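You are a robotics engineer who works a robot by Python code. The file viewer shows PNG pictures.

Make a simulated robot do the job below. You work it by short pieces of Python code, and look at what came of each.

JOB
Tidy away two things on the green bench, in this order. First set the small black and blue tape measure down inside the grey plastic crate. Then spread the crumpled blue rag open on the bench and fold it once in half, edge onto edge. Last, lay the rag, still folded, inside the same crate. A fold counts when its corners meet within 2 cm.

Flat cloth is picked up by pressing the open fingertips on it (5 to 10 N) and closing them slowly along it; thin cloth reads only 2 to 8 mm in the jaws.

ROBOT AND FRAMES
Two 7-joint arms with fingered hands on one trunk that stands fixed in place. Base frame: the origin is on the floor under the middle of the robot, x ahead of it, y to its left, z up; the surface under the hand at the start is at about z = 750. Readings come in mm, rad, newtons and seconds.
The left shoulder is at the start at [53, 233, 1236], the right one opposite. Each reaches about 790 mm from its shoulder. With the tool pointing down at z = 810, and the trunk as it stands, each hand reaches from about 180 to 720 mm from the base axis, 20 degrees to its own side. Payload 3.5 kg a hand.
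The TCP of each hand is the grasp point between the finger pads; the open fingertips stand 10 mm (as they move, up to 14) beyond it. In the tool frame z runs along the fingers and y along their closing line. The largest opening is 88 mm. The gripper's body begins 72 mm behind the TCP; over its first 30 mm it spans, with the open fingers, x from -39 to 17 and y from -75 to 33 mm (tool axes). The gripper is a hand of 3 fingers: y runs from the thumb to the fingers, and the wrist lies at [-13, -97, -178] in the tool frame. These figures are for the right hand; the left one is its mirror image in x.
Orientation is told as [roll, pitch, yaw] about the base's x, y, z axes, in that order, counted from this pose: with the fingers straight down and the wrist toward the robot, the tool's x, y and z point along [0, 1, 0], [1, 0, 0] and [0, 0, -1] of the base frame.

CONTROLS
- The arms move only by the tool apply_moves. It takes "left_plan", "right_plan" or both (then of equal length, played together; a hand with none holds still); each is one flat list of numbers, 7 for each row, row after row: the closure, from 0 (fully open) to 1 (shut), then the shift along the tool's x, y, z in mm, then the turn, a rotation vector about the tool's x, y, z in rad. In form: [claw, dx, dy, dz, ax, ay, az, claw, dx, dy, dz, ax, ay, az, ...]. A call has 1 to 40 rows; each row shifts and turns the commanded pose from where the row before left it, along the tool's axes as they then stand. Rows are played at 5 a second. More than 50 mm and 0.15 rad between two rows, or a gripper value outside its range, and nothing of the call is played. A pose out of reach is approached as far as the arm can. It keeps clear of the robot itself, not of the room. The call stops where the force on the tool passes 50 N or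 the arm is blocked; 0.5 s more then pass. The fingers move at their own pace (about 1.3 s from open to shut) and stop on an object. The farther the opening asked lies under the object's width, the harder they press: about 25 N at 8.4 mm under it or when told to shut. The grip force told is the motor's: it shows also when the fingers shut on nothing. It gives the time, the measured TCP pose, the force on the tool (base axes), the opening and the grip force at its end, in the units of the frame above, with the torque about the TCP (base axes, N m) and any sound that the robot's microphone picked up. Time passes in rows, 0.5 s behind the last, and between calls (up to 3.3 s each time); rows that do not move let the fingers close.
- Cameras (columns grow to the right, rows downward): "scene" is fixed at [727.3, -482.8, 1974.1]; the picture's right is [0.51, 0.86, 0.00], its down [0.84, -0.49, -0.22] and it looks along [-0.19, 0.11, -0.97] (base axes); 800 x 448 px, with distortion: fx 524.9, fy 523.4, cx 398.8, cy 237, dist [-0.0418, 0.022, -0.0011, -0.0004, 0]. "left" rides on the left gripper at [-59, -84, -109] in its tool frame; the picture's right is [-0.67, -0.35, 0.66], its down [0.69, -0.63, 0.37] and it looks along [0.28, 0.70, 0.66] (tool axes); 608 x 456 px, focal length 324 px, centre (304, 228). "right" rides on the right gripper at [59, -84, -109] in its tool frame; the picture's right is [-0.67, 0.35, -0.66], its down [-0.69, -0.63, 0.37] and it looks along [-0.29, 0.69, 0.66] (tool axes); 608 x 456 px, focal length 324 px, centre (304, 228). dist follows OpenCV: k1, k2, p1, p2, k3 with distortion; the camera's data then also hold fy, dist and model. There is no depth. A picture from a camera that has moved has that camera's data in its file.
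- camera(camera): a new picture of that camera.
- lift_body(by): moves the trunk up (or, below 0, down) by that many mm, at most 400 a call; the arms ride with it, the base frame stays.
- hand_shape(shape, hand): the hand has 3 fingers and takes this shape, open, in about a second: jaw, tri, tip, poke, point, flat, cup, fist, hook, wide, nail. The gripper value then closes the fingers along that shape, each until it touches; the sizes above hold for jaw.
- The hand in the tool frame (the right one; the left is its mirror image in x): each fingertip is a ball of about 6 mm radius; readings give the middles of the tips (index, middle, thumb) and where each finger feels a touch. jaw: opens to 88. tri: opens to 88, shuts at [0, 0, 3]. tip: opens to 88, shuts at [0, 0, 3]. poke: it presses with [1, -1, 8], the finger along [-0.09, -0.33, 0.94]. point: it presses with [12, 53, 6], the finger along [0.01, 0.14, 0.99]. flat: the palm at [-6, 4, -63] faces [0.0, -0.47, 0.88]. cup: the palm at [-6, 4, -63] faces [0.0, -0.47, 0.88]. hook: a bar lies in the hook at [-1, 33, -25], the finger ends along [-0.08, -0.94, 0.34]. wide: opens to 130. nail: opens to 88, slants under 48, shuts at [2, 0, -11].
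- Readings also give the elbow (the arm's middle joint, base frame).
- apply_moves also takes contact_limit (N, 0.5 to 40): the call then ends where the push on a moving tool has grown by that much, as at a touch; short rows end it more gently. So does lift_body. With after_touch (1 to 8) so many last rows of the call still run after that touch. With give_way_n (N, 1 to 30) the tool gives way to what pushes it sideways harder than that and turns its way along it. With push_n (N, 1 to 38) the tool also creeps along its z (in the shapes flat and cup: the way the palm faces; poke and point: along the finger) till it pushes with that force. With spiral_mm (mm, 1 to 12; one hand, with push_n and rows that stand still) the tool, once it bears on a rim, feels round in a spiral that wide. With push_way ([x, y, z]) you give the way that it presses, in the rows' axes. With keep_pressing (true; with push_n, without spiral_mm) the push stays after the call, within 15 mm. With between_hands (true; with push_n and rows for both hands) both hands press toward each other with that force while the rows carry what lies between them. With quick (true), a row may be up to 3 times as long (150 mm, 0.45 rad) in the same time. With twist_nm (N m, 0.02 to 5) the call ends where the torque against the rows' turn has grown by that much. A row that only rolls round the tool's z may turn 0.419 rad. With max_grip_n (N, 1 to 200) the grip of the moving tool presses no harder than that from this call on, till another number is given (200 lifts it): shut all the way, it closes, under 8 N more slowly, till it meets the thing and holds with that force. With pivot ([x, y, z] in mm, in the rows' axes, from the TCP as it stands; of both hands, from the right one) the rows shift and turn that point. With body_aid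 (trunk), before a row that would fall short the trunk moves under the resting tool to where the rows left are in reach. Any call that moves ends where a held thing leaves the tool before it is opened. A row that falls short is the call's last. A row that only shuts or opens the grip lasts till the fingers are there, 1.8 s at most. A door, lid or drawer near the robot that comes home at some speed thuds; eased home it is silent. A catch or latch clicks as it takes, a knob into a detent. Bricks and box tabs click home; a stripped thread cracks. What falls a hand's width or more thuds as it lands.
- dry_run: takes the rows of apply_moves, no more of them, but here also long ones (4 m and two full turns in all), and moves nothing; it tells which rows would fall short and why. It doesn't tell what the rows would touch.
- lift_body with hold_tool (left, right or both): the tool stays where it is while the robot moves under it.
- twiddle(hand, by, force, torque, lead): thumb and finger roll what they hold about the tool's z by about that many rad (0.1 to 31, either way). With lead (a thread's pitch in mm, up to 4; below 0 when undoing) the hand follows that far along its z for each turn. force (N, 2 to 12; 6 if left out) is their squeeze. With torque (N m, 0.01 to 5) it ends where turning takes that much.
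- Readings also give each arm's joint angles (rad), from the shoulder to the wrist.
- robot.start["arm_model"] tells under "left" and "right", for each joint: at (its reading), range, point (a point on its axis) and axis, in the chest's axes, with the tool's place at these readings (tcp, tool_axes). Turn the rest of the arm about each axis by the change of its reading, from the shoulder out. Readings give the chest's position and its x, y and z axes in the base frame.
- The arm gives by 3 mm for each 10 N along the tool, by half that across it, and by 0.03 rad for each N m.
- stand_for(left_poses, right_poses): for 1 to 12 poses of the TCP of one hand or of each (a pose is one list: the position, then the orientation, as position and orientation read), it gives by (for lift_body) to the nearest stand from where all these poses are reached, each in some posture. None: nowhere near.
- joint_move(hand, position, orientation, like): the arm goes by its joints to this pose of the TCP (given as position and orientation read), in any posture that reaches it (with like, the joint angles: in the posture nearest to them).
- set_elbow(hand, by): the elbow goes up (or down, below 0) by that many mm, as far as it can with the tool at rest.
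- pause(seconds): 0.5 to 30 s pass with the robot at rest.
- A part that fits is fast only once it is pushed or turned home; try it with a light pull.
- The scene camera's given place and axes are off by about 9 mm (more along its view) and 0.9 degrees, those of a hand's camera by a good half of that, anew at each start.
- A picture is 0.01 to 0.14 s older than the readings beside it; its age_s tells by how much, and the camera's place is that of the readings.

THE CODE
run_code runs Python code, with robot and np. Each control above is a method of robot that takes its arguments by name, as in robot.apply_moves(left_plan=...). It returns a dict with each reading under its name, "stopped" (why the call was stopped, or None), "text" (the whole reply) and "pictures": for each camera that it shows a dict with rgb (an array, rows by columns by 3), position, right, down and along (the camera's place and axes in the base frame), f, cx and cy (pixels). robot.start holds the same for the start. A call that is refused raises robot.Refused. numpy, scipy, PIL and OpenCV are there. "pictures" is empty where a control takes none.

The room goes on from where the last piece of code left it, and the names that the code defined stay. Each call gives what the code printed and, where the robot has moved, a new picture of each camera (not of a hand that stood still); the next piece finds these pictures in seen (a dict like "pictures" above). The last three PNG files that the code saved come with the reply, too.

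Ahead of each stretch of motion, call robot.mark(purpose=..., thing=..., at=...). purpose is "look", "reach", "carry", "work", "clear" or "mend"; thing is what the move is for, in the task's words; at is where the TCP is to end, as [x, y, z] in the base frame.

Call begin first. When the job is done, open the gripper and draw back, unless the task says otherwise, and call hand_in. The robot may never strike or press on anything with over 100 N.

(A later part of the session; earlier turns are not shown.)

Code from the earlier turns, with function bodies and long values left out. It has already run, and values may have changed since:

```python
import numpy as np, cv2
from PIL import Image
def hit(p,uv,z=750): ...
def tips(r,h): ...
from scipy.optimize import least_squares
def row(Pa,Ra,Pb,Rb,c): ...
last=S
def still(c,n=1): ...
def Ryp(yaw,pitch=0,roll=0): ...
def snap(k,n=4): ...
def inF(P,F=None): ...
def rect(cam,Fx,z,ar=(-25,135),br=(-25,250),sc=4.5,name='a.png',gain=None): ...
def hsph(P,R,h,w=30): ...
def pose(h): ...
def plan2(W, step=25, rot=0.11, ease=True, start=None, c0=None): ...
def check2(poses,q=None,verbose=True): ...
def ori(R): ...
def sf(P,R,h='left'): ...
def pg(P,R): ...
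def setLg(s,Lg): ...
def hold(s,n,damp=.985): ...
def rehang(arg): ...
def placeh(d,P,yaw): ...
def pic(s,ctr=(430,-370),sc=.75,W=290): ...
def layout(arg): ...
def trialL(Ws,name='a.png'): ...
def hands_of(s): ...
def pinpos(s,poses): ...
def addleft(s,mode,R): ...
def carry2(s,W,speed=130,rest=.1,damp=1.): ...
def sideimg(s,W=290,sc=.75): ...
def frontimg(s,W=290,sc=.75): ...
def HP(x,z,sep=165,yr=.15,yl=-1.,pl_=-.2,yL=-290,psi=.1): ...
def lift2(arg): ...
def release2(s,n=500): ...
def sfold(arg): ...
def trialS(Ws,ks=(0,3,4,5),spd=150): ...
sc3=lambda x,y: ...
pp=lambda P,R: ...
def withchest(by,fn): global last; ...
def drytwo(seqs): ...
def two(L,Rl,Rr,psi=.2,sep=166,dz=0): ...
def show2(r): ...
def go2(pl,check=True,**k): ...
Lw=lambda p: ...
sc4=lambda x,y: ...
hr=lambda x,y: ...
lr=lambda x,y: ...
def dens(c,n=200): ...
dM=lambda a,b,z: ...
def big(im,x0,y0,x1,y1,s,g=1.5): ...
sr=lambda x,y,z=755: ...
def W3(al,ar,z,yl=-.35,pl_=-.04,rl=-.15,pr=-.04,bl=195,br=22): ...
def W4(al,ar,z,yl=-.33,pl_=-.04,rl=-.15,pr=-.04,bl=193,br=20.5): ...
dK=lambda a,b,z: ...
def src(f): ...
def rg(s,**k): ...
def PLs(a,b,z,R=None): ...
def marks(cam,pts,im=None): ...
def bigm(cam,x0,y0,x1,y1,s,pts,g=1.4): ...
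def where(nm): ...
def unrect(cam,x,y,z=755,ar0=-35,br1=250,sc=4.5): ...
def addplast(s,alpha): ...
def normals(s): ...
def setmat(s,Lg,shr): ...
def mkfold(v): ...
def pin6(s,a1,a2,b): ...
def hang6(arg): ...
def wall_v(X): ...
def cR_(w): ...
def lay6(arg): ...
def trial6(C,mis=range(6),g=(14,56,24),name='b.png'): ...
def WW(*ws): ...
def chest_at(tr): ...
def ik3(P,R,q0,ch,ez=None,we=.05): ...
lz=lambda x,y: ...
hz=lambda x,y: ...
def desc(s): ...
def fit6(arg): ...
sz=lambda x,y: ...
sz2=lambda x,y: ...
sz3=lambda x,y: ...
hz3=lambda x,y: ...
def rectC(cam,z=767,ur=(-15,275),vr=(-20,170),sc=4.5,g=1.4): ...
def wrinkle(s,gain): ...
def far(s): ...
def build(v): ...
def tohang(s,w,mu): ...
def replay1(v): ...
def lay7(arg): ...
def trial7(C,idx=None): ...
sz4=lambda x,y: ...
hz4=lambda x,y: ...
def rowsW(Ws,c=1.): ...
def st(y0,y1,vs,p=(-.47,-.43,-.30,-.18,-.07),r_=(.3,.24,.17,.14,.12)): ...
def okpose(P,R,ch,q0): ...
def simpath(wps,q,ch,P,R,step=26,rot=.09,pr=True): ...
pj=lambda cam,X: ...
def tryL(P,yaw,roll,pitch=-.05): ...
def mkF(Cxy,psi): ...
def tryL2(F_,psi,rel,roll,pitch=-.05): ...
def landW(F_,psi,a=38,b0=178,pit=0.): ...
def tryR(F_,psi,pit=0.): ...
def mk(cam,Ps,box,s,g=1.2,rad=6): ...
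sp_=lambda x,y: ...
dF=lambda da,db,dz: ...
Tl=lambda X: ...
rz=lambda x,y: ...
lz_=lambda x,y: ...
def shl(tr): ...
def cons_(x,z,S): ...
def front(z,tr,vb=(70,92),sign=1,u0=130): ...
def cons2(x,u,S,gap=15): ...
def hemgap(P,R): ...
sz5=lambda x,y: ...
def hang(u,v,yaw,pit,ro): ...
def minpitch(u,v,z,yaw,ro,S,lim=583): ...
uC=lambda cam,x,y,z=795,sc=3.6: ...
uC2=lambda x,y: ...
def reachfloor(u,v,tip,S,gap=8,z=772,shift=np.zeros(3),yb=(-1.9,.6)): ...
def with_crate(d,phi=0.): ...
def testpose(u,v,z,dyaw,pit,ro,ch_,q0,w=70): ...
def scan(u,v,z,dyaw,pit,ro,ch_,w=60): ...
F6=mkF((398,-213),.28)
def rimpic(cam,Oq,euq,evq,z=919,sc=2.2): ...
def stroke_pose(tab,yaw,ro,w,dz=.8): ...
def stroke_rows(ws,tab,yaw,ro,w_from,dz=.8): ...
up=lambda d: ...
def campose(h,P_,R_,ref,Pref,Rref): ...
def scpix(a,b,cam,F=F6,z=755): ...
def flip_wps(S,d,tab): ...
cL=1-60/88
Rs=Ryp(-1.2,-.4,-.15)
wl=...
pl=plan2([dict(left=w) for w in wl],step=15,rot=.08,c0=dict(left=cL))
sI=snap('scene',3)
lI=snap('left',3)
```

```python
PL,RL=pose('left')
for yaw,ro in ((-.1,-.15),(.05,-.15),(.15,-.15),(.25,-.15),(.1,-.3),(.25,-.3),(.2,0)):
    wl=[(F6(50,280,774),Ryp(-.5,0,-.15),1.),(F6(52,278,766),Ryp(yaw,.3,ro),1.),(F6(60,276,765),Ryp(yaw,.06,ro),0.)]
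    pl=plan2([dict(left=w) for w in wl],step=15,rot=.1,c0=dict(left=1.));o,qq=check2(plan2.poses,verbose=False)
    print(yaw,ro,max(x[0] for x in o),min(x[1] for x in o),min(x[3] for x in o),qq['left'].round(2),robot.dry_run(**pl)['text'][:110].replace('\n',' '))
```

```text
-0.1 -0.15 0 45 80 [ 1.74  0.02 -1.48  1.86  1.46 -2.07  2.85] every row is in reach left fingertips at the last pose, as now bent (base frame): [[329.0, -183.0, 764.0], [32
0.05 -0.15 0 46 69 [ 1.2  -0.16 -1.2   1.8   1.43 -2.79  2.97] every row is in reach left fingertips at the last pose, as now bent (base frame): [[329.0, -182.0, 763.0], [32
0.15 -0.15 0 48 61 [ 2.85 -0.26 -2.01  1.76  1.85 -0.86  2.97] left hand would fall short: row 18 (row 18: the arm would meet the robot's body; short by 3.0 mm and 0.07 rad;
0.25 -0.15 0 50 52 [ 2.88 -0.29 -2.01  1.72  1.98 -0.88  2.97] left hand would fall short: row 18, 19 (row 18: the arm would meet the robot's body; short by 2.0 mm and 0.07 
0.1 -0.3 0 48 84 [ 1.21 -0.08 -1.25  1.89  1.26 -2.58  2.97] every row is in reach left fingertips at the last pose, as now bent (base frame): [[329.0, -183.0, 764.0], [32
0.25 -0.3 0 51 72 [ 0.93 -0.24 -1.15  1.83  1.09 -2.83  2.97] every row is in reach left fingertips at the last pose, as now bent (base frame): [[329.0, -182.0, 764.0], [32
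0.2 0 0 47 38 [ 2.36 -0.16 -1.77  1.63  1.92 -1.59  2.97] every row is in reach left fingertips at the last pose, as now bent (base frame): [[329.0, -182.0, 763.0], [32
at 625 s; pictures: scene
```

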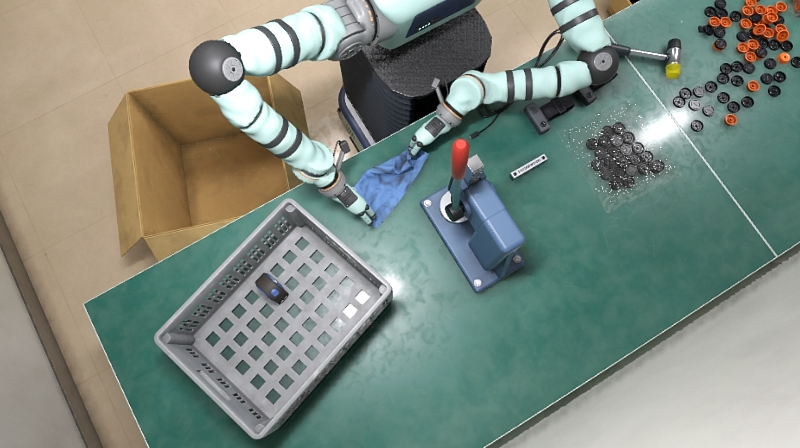

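```python
Rd=Ryp(-.12,.22,-.15)
wl=[(F6(54,278,773),Ryp(-.75,-.1,-.15),1.),(F6(52,277,771),Rd,1.)]
p1=plan2([dict(left=w) for w in wl],step=12,rot=.12);o,qq=check2(plan2.poses,verbose=False);print(min(x[1] for x in o),min(x[3] for x in o),qq['left'].round(2))
r=go2(p1);print([inF(t,F6) for t in tips(r,'left')])
sI=snap('scene',3);lI=snap('left',3)
Image.fromarray(big(lI['rgb'],200,120,530,420,3,1.2)).save('l.png');rect(sI,F6,755,ar=(-40,150),br=(30,330),sc=4,name='b.png');
```

```text
51 82 [ 1.73  0.09 -1.41  1.82  1.54 -1.93  2.66]
t 628.0 stopped None
  left P [333.3, -177.1, 772.1] o [-0.152, 0.223, -0.118] F [0.2, 0.0, 0.2] w 0.0 g 14.1 elbow [395.2, 133.2, 972.4] q [1.7, 0.08, -1.38, 1.83, 1.54, -1.98, 2.67]
  right P [382.7, -366.4, 759.8] o [0.138, -0.03, 0.186] F [-1.3, 0.3, 6.0] w 34.3 g 0.8 elbow [161.4, -491.1, 1182.6] q [0.08, 2.21, -0.63, 2.36, 2.49, 0.29, -0.64]
[array([ 51.8, 272.6, 768. ]), array([ 49.8, 283.6, 769.3]), array([ 56. , 278.5, 771.2])]
at 628 s; pictures: scene, right, left, l.png, b.png
```

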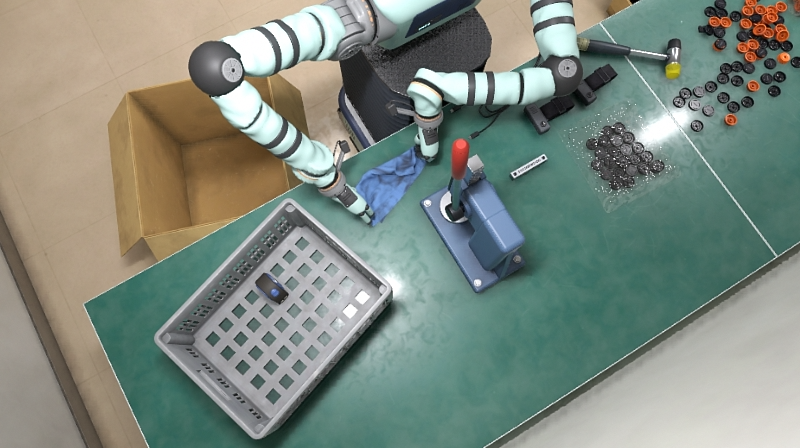

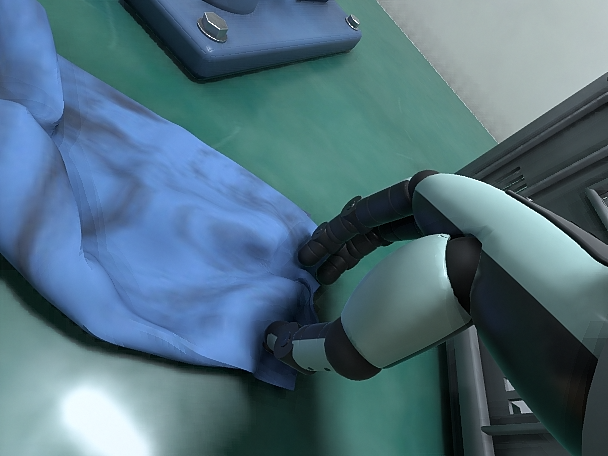

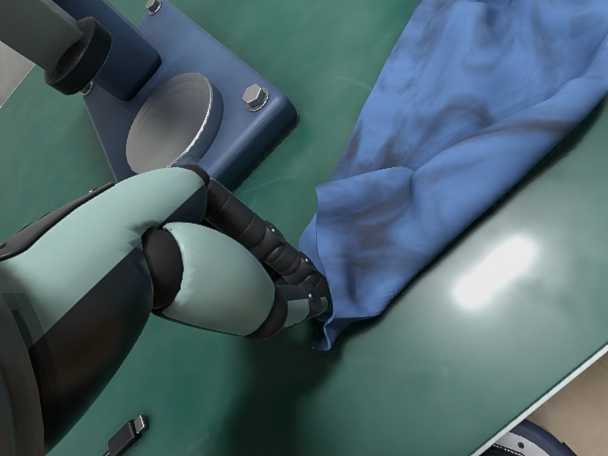

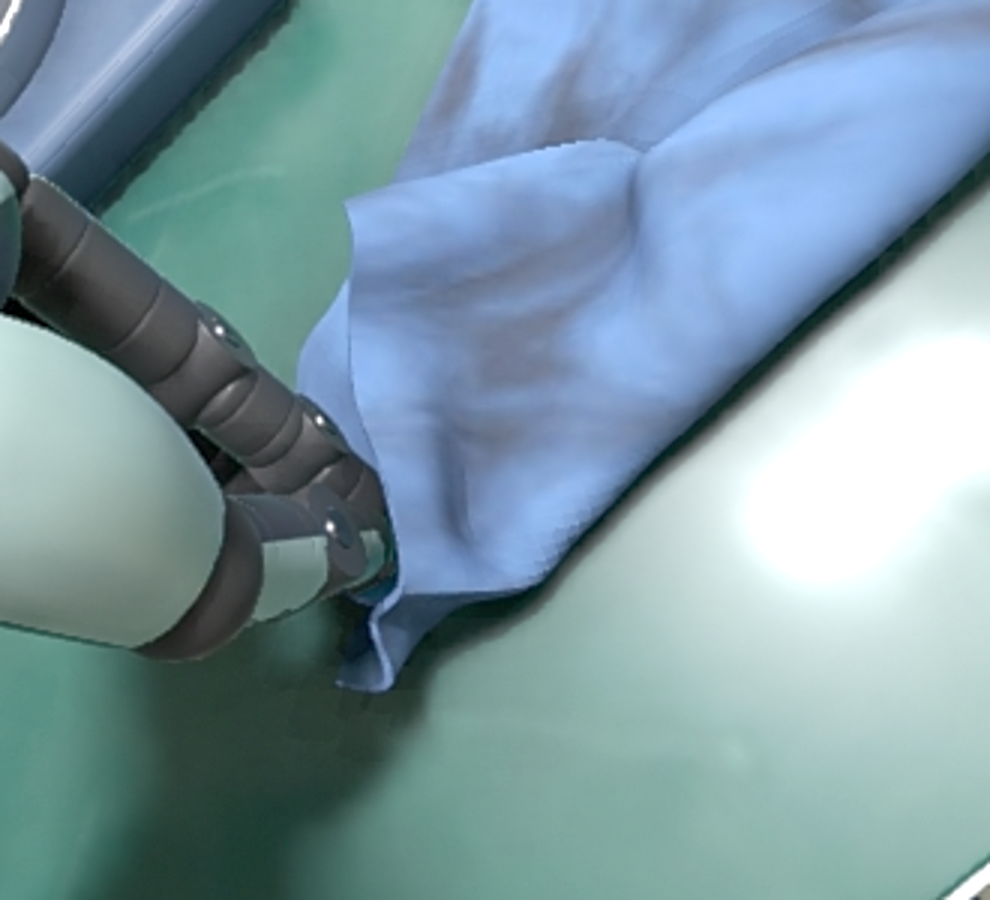

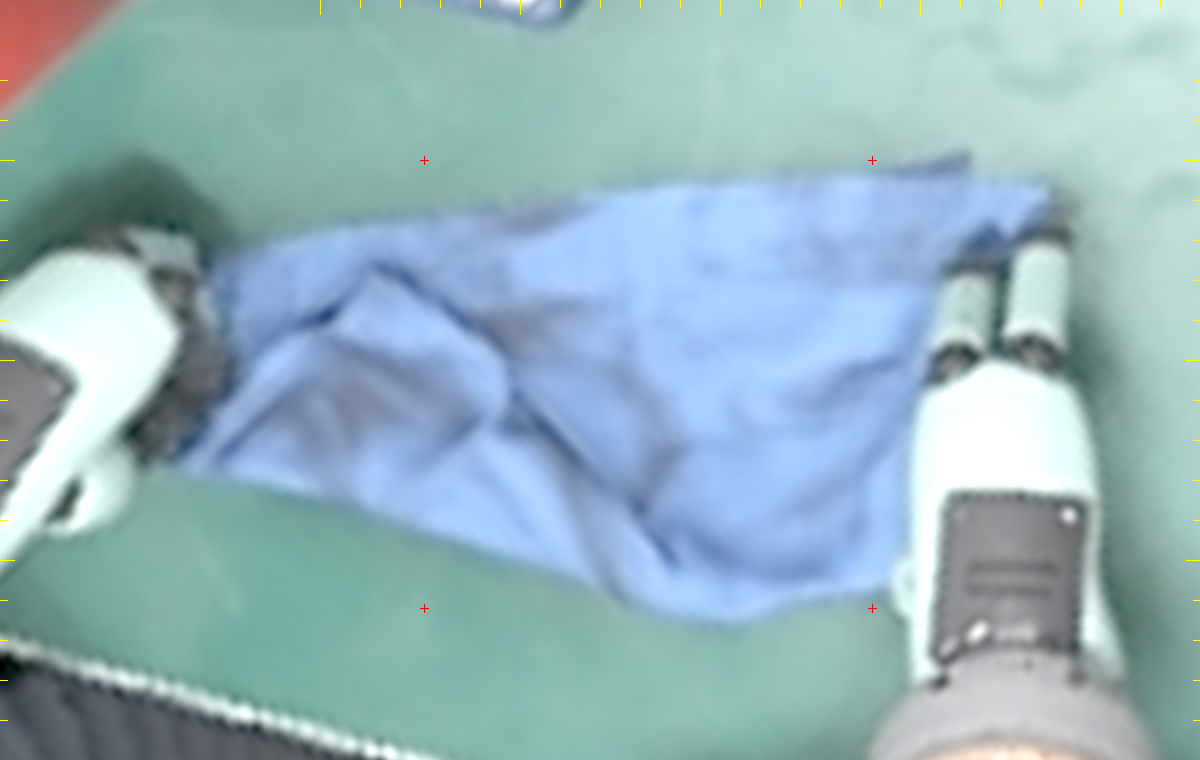

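```python
PR,RR=pose('right')
r=go2(dict(right_plan=[float(x) for x in row(PR,RR,PR+[0,0,1.3],RR,1-36/130)]+still(1-36/130,1)))
PL,RL=pose('left');Rd=Ryp(-.12,.22,-.15)
p1=plan2([dict(left=(F6(45,279,767),Rd,1.)),dict(left=(F6(44,279,755),Rd,1.))],step=3,ease=False)
r=go2(p1,contact_limit=2.5);print([inF(t,F6) for t in tips(r,'left')],[inF(t,F6) for t in tips(r,'right')])
```

```text
t 628.9 stopped None
  left P [333.4, -177.1, 772.2] o [-0.154, 0.221, -0.121] F [0.2, 1.1, 0.3] w 0.0 g 14.0 elbow [395.2, 133.2, 972.4] q [1.7, 0.08, -1.38, 1.83, 1.54, -1.98, 2.67]
  right P [383.2, -365.5, 761.7] o [0.137, -0.03, 0.188] F [0.1, -1.3, 5.0] w 34.5 g 0.0 elbow [157.7, -491.7, 1183.7] q [0.09, 2.21, -0.64, 2.36, 2.48, 0.29, -0.64]
t 631.0 stopped stopped in row 8 (left hand): the force on the tool changed by as much as was asked; the commanded pose now lies on the row's line, as far along as the tool got
  left P [341.0, -172.6, 760.1] o [-0.154, 0.222, -0.121] F [0.2, -0.8, 0.8] w 0.0 g 13.8 elbow [399.4, 143.4, 965.8] q [1.66, 0.1, -1.4, 1.82, 1.5, -1.95, 2.64]
  right P [383.5, -366.2, 762.9] o [0.139, -0.03, 0.188] F [0.0, 0.6, 1.3] w 37.8 g 0.0 elbow [157.7, -491.7, 1183.7] q [0.09, 2.22, -0.64, 2.36, 2.48, 0.29, -0.64]
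[array([ 43. , 275.7, 756.6]), array([ 41.1, 285.8, 757.2]), array([ 47.4, 280.7, 759.2])] [array([ 31.8,  84.3, 761.3]), array([ 33.4,  70.4, 758.9]), array([ 83.5,  83. , 760.3])]
at 631 s; pictures: scene, right, left
```

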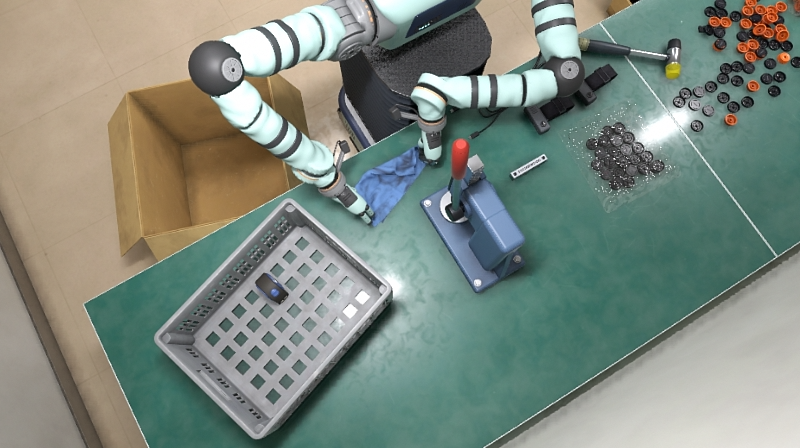

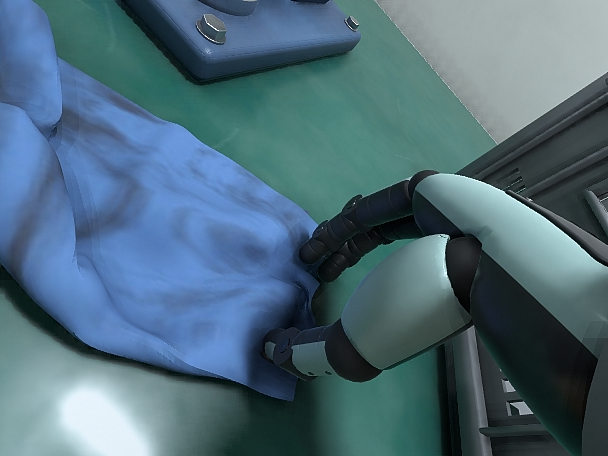

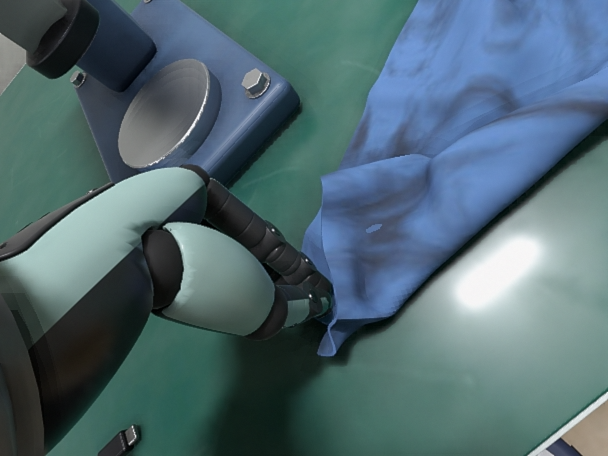

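```python
PL,RL=pose('left')
Tn=F6(-5,278,PL[2]);p1=plan2([dict(left=(Tn,RL,1.))],step=6);o,qq=check2(plan2.poses,verbose=False);print(min(x[1] for x in o))
r=go2(p1,push_n=1.5);print([inF(t,F6) for t in tips(r,'left')])
sI=snap('scene',3);lI=snap('left',3)
Image.fromarray(big(lI['rgb'],200,120,530,420,3,1.2)).save('l.png');rect(sI,F6,755,ar=(-60,130),br=(30,330),sc=4,name='b.png');
```

```text
-1
t 633.6 stopped None
  left P [388.1, -160.1, 760.1] o [-0.152, 0.224, -0.121] F [-0.3, -0.1, 3.7] w 0.0 g 13.9 elbow [402.5, 164.3, 958.6] q [1.63, 0.18, -1.36, 1.77, 1.45, -1.87, 2.46]
  right P [383.2, -366.1, 762.8] o [0.138, -0.032, 0.188] F [-0.1, -0.5, 1.1] w 36.3 g 0.1 elbow [157.7, -491.7, 1183.7] q [0.09, 2.21, -0.64, 2.36, 2.48, 0.29, -0.64]
[array([ -5. , 274.5, 757.6]), array([ -7.3, 285.3, 757.4]), array([ -1.4, 279.7, 759.2])]
at 634 s; pictures: scene, left, l.png, b.png
```

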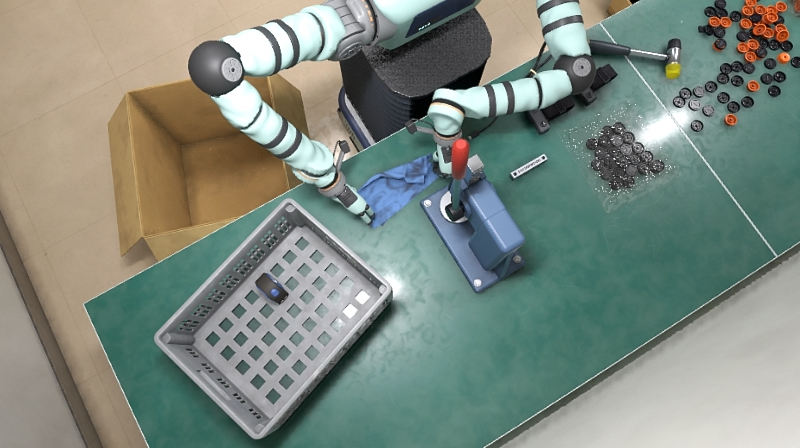

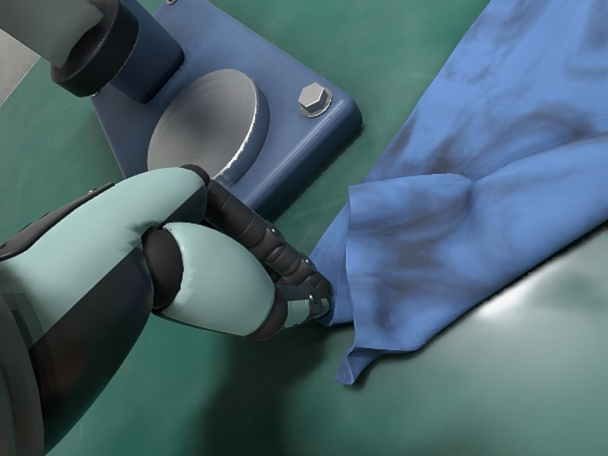

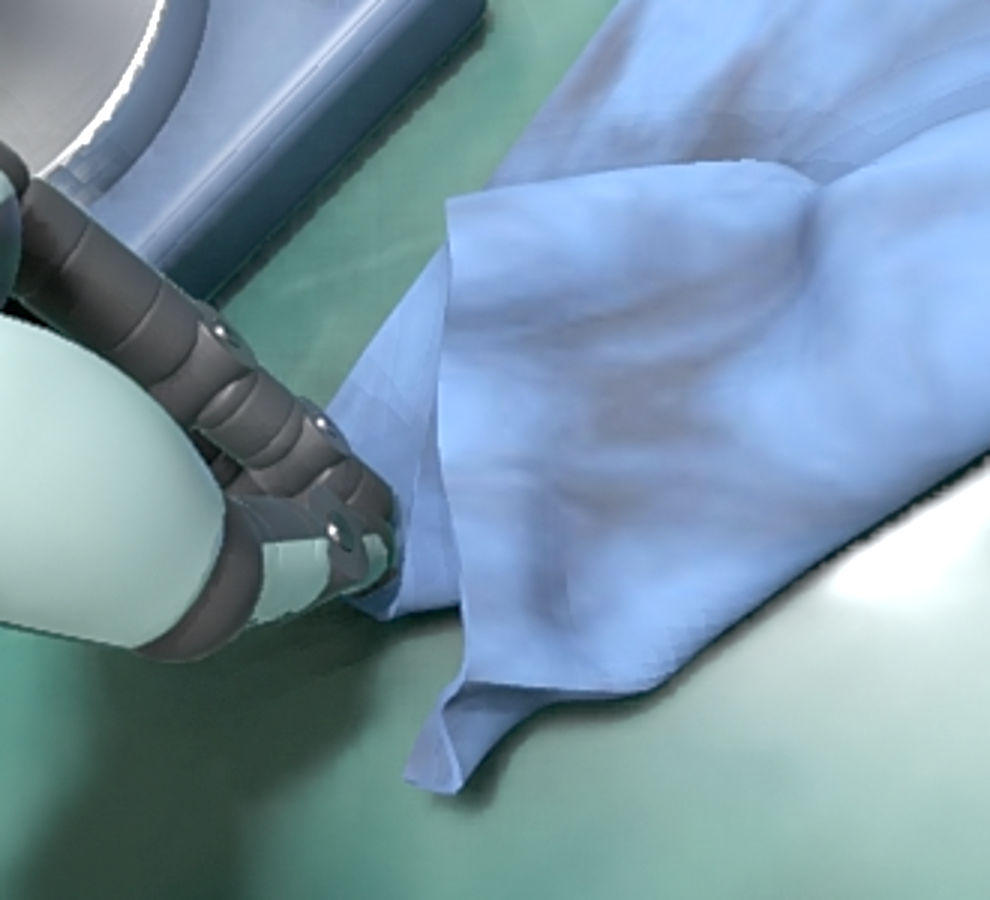

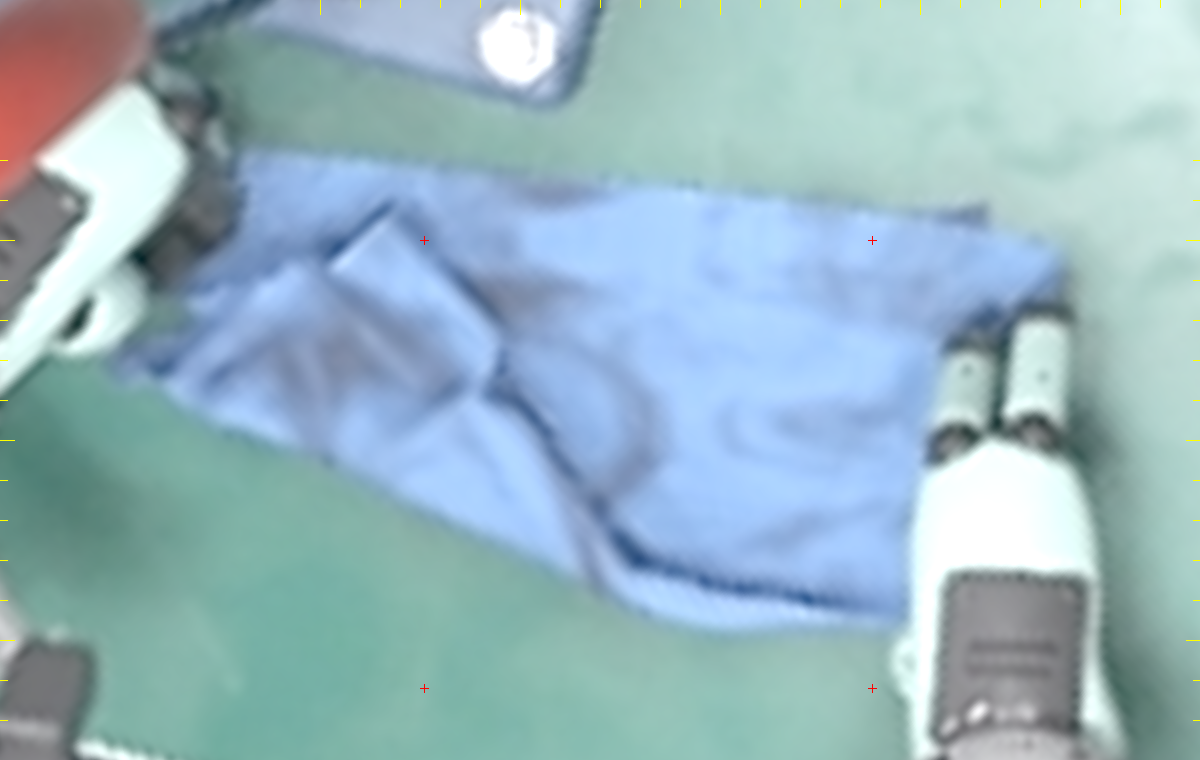

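```python
def pin_pose(Fp,yaw,ro,w,dz):
    # left hand: middle fingertip at Fp, thumb tip dz higher
    from scipy.optimize import brentq
    hw=max(w/2+6,4.);th=np.array([0,-hw,3.]);mi=np.array([8+min(w,20)/10,hw,3.3+.9*np.sin(np.pi*w/88)])
    pit=brentq(lambda p:((Ryp(yaw,p,ro)@(th-mi))[2]-dz),-.6,.6)
    R_=Ryp(yaw,pit,ro);return Fp-R_@mi,R_,pit,inF(Fp+R_@(th-mi),F6)
PL,RL=pose('left');Fp=tips(last,'left')[1]+[0,0,.6];print(inF(Fp,F6))
Pa,Ra=PL,RL;rows=[]
ws=[0,5,11,18,26,34,42,50]
for w in ws:
    if w==0: Pb,Rb=PL+[0,0,.7],RL
    else:
        Pb,Rb,pit,tt=pin_pose(Fp,-.12+.06*min(w/50,1),-.15,w,min(3+w*.2,9));print(w,round(pit,2),tt)
    rows+=row(Pa,Ra,Pb,Rb,1-w/88);Pa,Ra=Pb,Rb
rows+=still(1-50/88,1)
r=go2(dict(left_plan=[float(x) for x in rows]));print([inF(t,F6) for t in tips(r,'left')])
sI=snap('scene',3);lI=snap('left',3)
Image.fromarray(big(lI['rgb'],200,120,560,456,3,1.2)).save('l.png');rect(sI,F6,755,ar=(-60,130),br=(30,330),sc=4,name='b.png');
```

```text
[ -7.3 285.3 758. ]
5 0.14 [ 11.3 284.  762. ]
11 0.14 [ 16.9 285.5 763.2]
18 0.14 [ 23.5 287.3 764.6]
26 0.15 [ 30.9 289.6 766.2]
34 0.14 [ 38.4 292.1 767. ]
42 0.12 [ 46.1 294.4 767. ]
50 0.1 [ 53.9 296.6 767. ]
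t 635.9 stopped None
  left P [357.3, -158.4, 764.4] o [-0.147, 0.097, -0.059] F [-0.5, 0.6, 2.5] w 48.3 g 0.1 elbow [400.7, 143.2, 974.7] q [1.7, 0.13, -1.45, 1.88, 1.46, -2.04, 2.78]
  right P [383.3, -366.2, 762.7] o [0.138, -0.032, 0.188] F [0.3, -0.7, 0.3] w 36.7 g 0.0 elbow [157.7, -491.7, 1183.7] q [0.09, 2.21, -0.64, 2.36, 2.48, 0.29, -0.64]
[array([ -2.9, 272.7, 759.5]), array([ -7.3, 286.5, 757.6]), array([ 53. , 298.6, 763.9])]
at 636 s; pictures: scene, left, l.png, b.png
```

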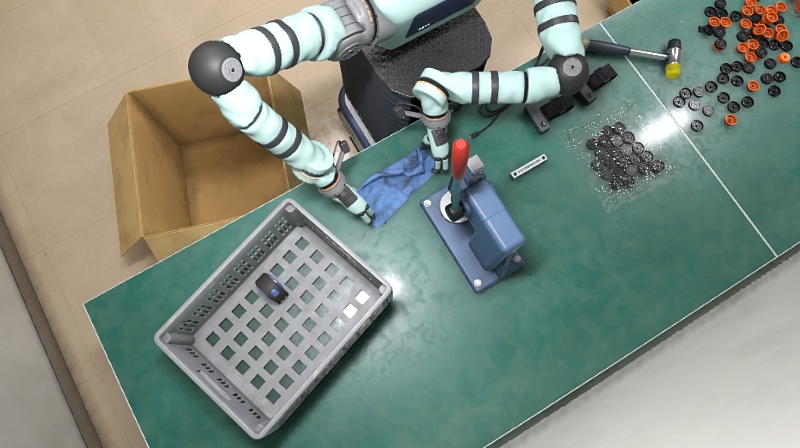

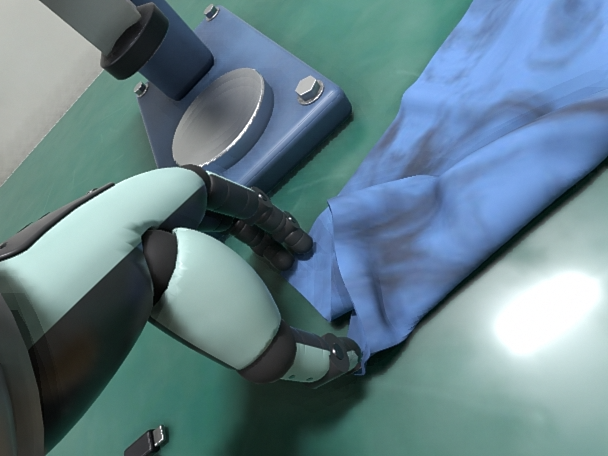

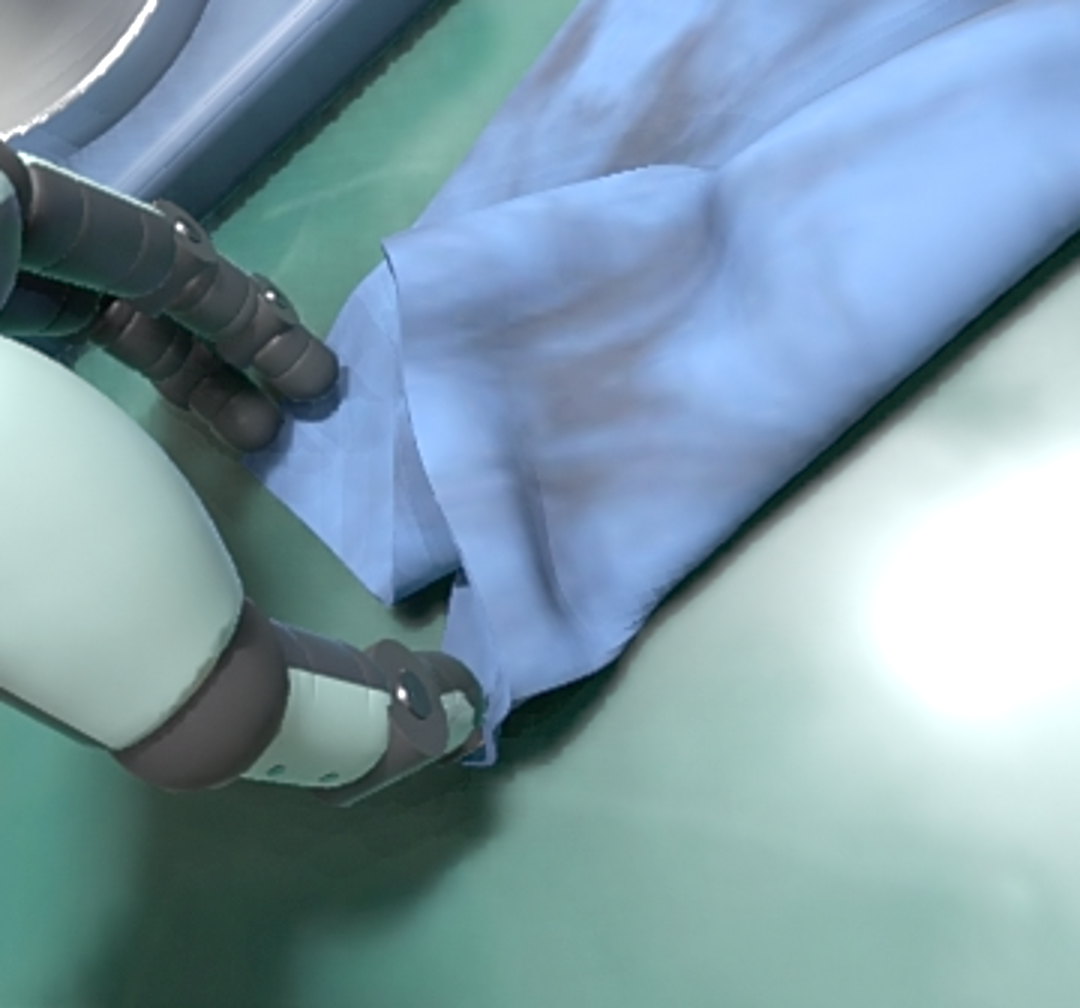

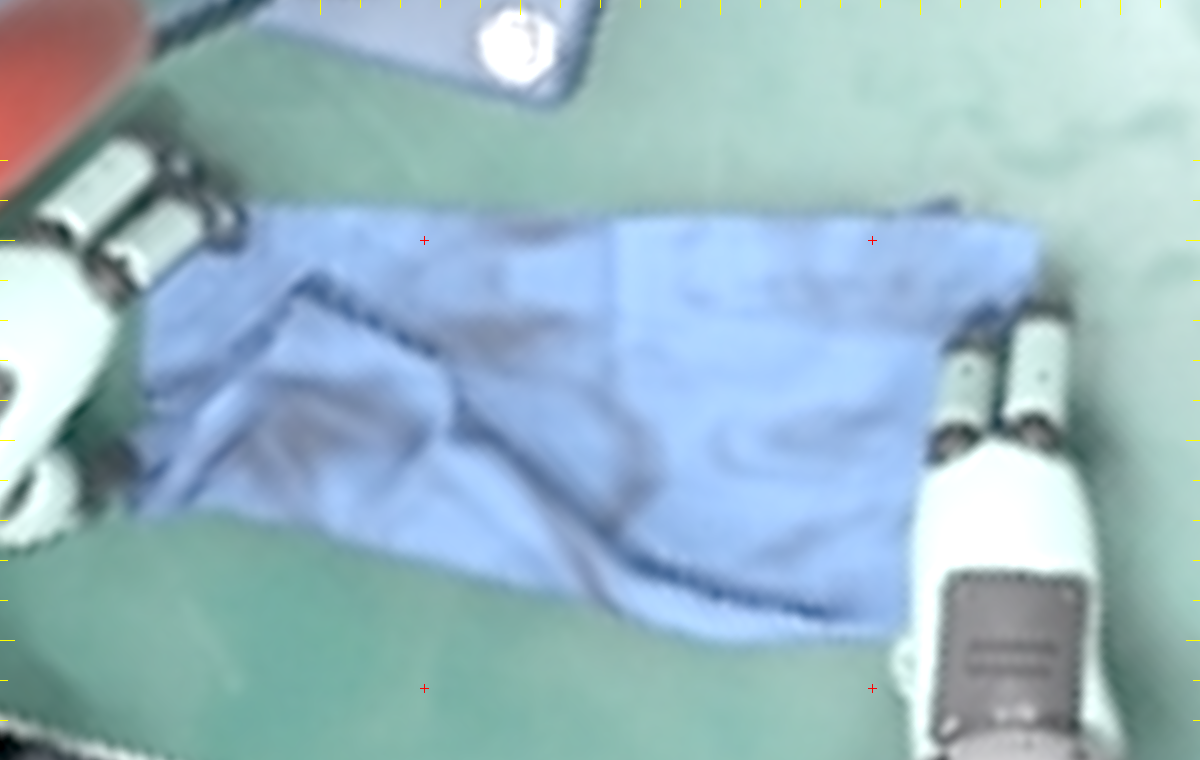

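```python
for nm,uv,z in (('A',(245,462),753),('turn',(390,605),755),('turn',(390,605),762),('lowedge1',(455,590),753),('lowedge2',(443,645),753),('Btip',(465,765),753),('Btip',(465,765),762),('Bk',(495,765),765)):
    print(nm,z,inF(hit(lI,(200+uv[0]/3,120+uv[1]/3),z),F6))
Image.fromarray(big(lI['rgb'],310,290,400,390,10,1.3)).save('l.png')
```

```text
A 753 [ -3.4 291.5 753. ]
turn 755 [ 36.9 292.9 755. ]
turn 762 [ 40.5 291.7 762. ]
lowedge1 753 [ 43.1 285.2 753. ]
lowedge2 753 [ 46.4 292.4 753. ]
Btip 753 [ 58.8 302.7 753. ]
Btip 762 [ 61.9 300.5 762. ]
Bk 765 [ 65.9 297.2 765. ]
at 636 s; pictures: l.png
```

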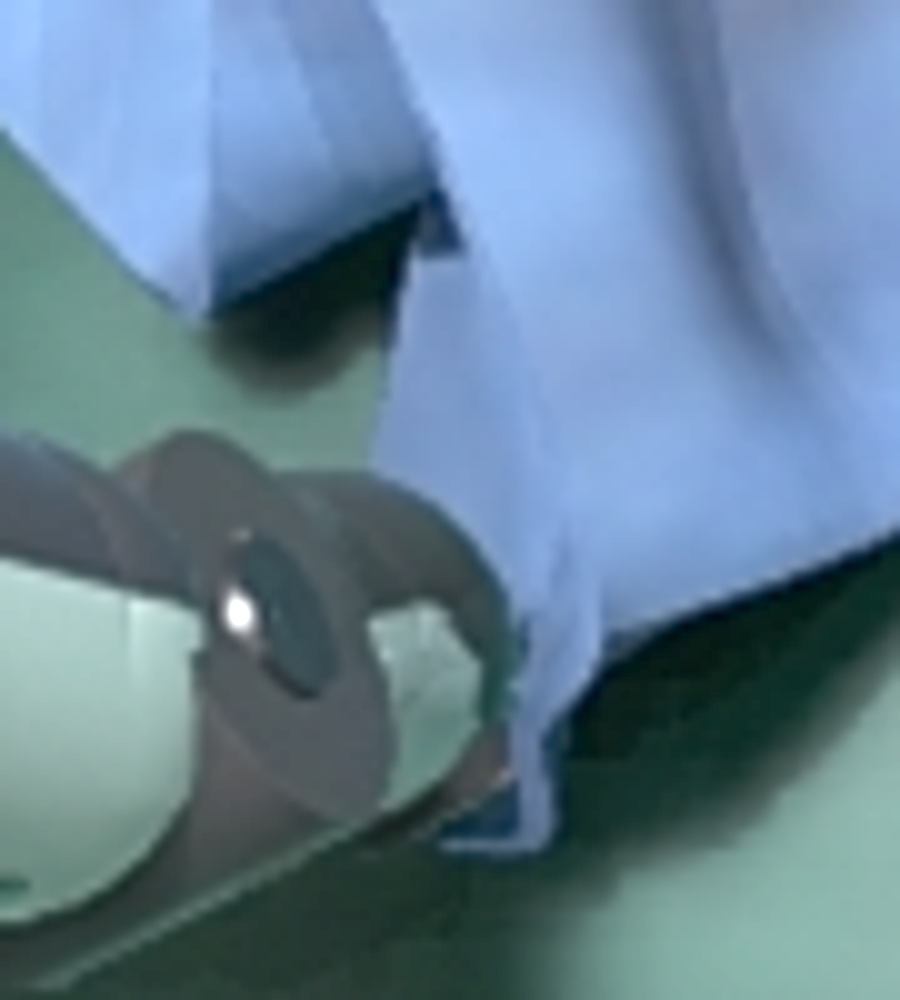

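```python
def two_pose(Fp,Tp,ro):
    # left hand pose with middle tip at Fp and thumb tip at Tp (base frame)
    L=np.linalg.norm(Tp-Fp);hw=np.sqrt(max(L*L-81,36))/2;w=max(2*(hw-6),0)
    th=np.array([0,-hw,3.]);mi=np.array([9,hw,3.3+.9*np.sin(np.pi*w/88)])
    s=least_squares(lambda x:Ryp(x[0],x[1],ro)@(th-mi)-(Tp-Fp),[-.2,0.]);R_=Ryp(s.x[0],s.x[1],ro)
    return Fp-R_@mi,R_,w,s.x.round(2)
Fp=F6(-6,286,757.4)
PL,RL=pose('left');Pa,Ra=PL,RL;rows=[]
for T_ in (F6(55,297,761),F6(56,296.5,757.6)):
    Pb,Rb,w,x=two_pose(Fp,T_,-.15);print(w,x);rows+=row(Pa,Ra,Pb,Rb,1-52/88);Pa,Ra=Pb,Rb
r=go2(dict(left_plan=[float(x) for x in rows]+still(1-52/88,1)));print([inF(t,F6) for t in tips(r,'left')])
lI=snap('left',3);Image.fromarray(big(lI['rgb'],270,230,420,410,6,1.3)).save('l.png')
```

```text
49.43256465426134 [-0.04  0.02]
50.235761423798756 [-0.03 -0.04]
t 637.0 stopped None
  left P [354.7, -158.6, 762.6] o [-0.155, -0.037, -0.029] F [-0.1, -0.4, 0.9] w 51.9 g 0.0 elbow [396.6, 126.4, 984.5] q [1.74, 0.08, -1.53, 1.91, 1.42, -2.14, 2.97]
  right P [383.3, -366.2, 763.1] o [0.139, -0.028, 0.188] F [0.1, -0.2, 1.6] w 35.6 g 0.1 elbow [157.7, -491.7, 1183.7] q [0.09, 2.22, -0.64, 2.36, 2.48, 0.28, -0.64]
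[array([ -3. , 273.4, 761.9]), array([ -6.6, 286.7, 758.5]), array([ 57.9, 298. , 758.6])]
at 637 s; pictures: scene, left, l.png
```

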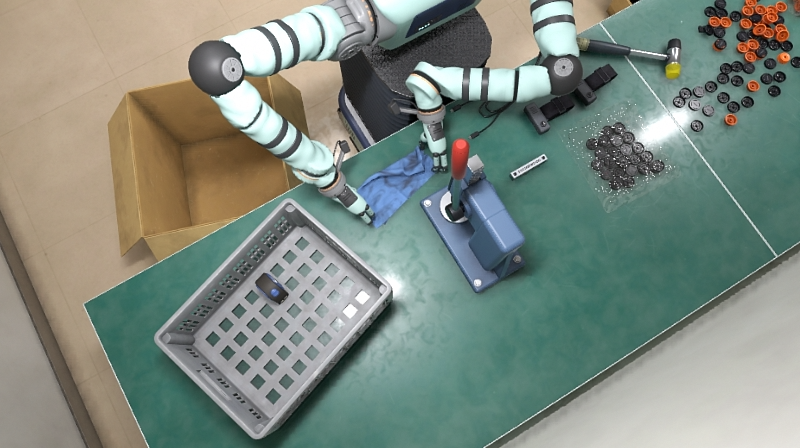

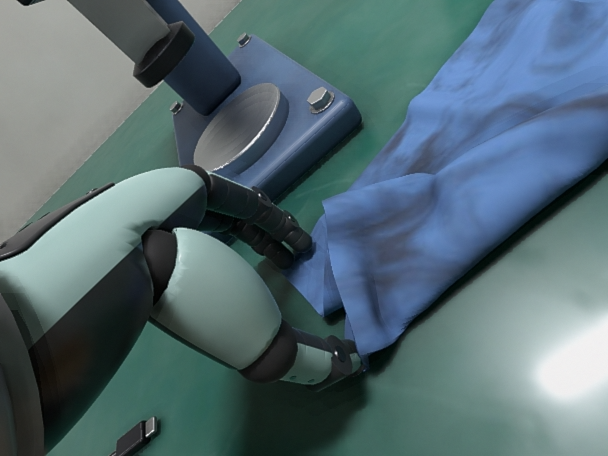

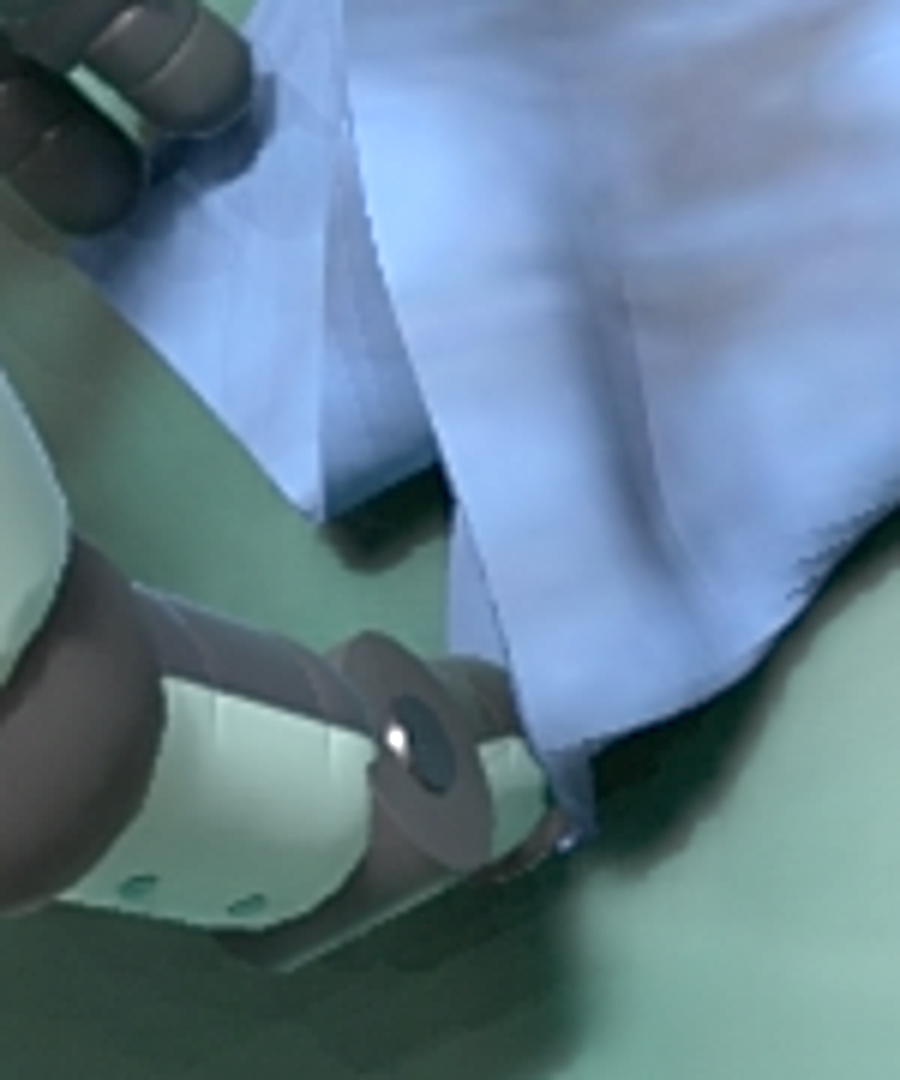

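```python
Pa,Ra,w,x=two_pose(Fp,F6(56,296.5,757.6),-.15);rows=still(1-52/88,3)
for T_ in (F6(52,297,757.4),F6(47,298,757.4),F6(42,299,757.4),F6(37,300,757.4)):
    Pb,Rb,w,x=two_pose(Fp,T_,-.15);print(w,x);rows+=row(Pa,Ra,Pb,Rb,1-w/88);Pa,Ra=Pb,Rb
wl_=w
r=go2(dict(left_plan=[float(x) for x in rows]+still(1-w/88,1)),push_n=3.5);print([inF(t,F6) for t in tips(r,'left')])
lI=snap('left',3);sI=snap('scene',3);Image.fromarray(big(lI['rgb'],250,170,450,410,5,1.3)).save('l.png');rect(sI,F6,755,ar=(-60,130),br=(30,330),sc=4,name='b.png');
```

```text
46.34380858325932 [-0.06 -0.04]
41.591044027897084 [-0.1  -0.05]
36.90807704254997 [-0.16 -0.05]
32.317039612320656 [-0.23 -0.06]
t 639.1 stopped None
  left P [363.7, -155.6, 759.5] o [-0.15, -0.055, -0.23] F [0.9, -0.6, 6.2] w 20.1 g 1.2 elbow [405.4, 154.8, 976.2] q [1.7, 0.17, -1.53, 1.97, 1.23, -1.96, 2.66]
  right P [383.3, -366.3, 762.7] o [0.137, -0.031, 0.188] F [-0.3, -0.4, 1.2] w 37.0 g 0.2 elbow [157.7, -491.7, 1183.7] q [0.09, 2.21, -0.64, 2.36, 2.48, 0.29, -0.64]
[array([  7.5, 276.9, 758.1]), array([ -0.2, 288.9, 756.7]), array([ 27.3, 292.9, 757.8])]
at 639 s; pictures: scene, left, l.png, b.png
```

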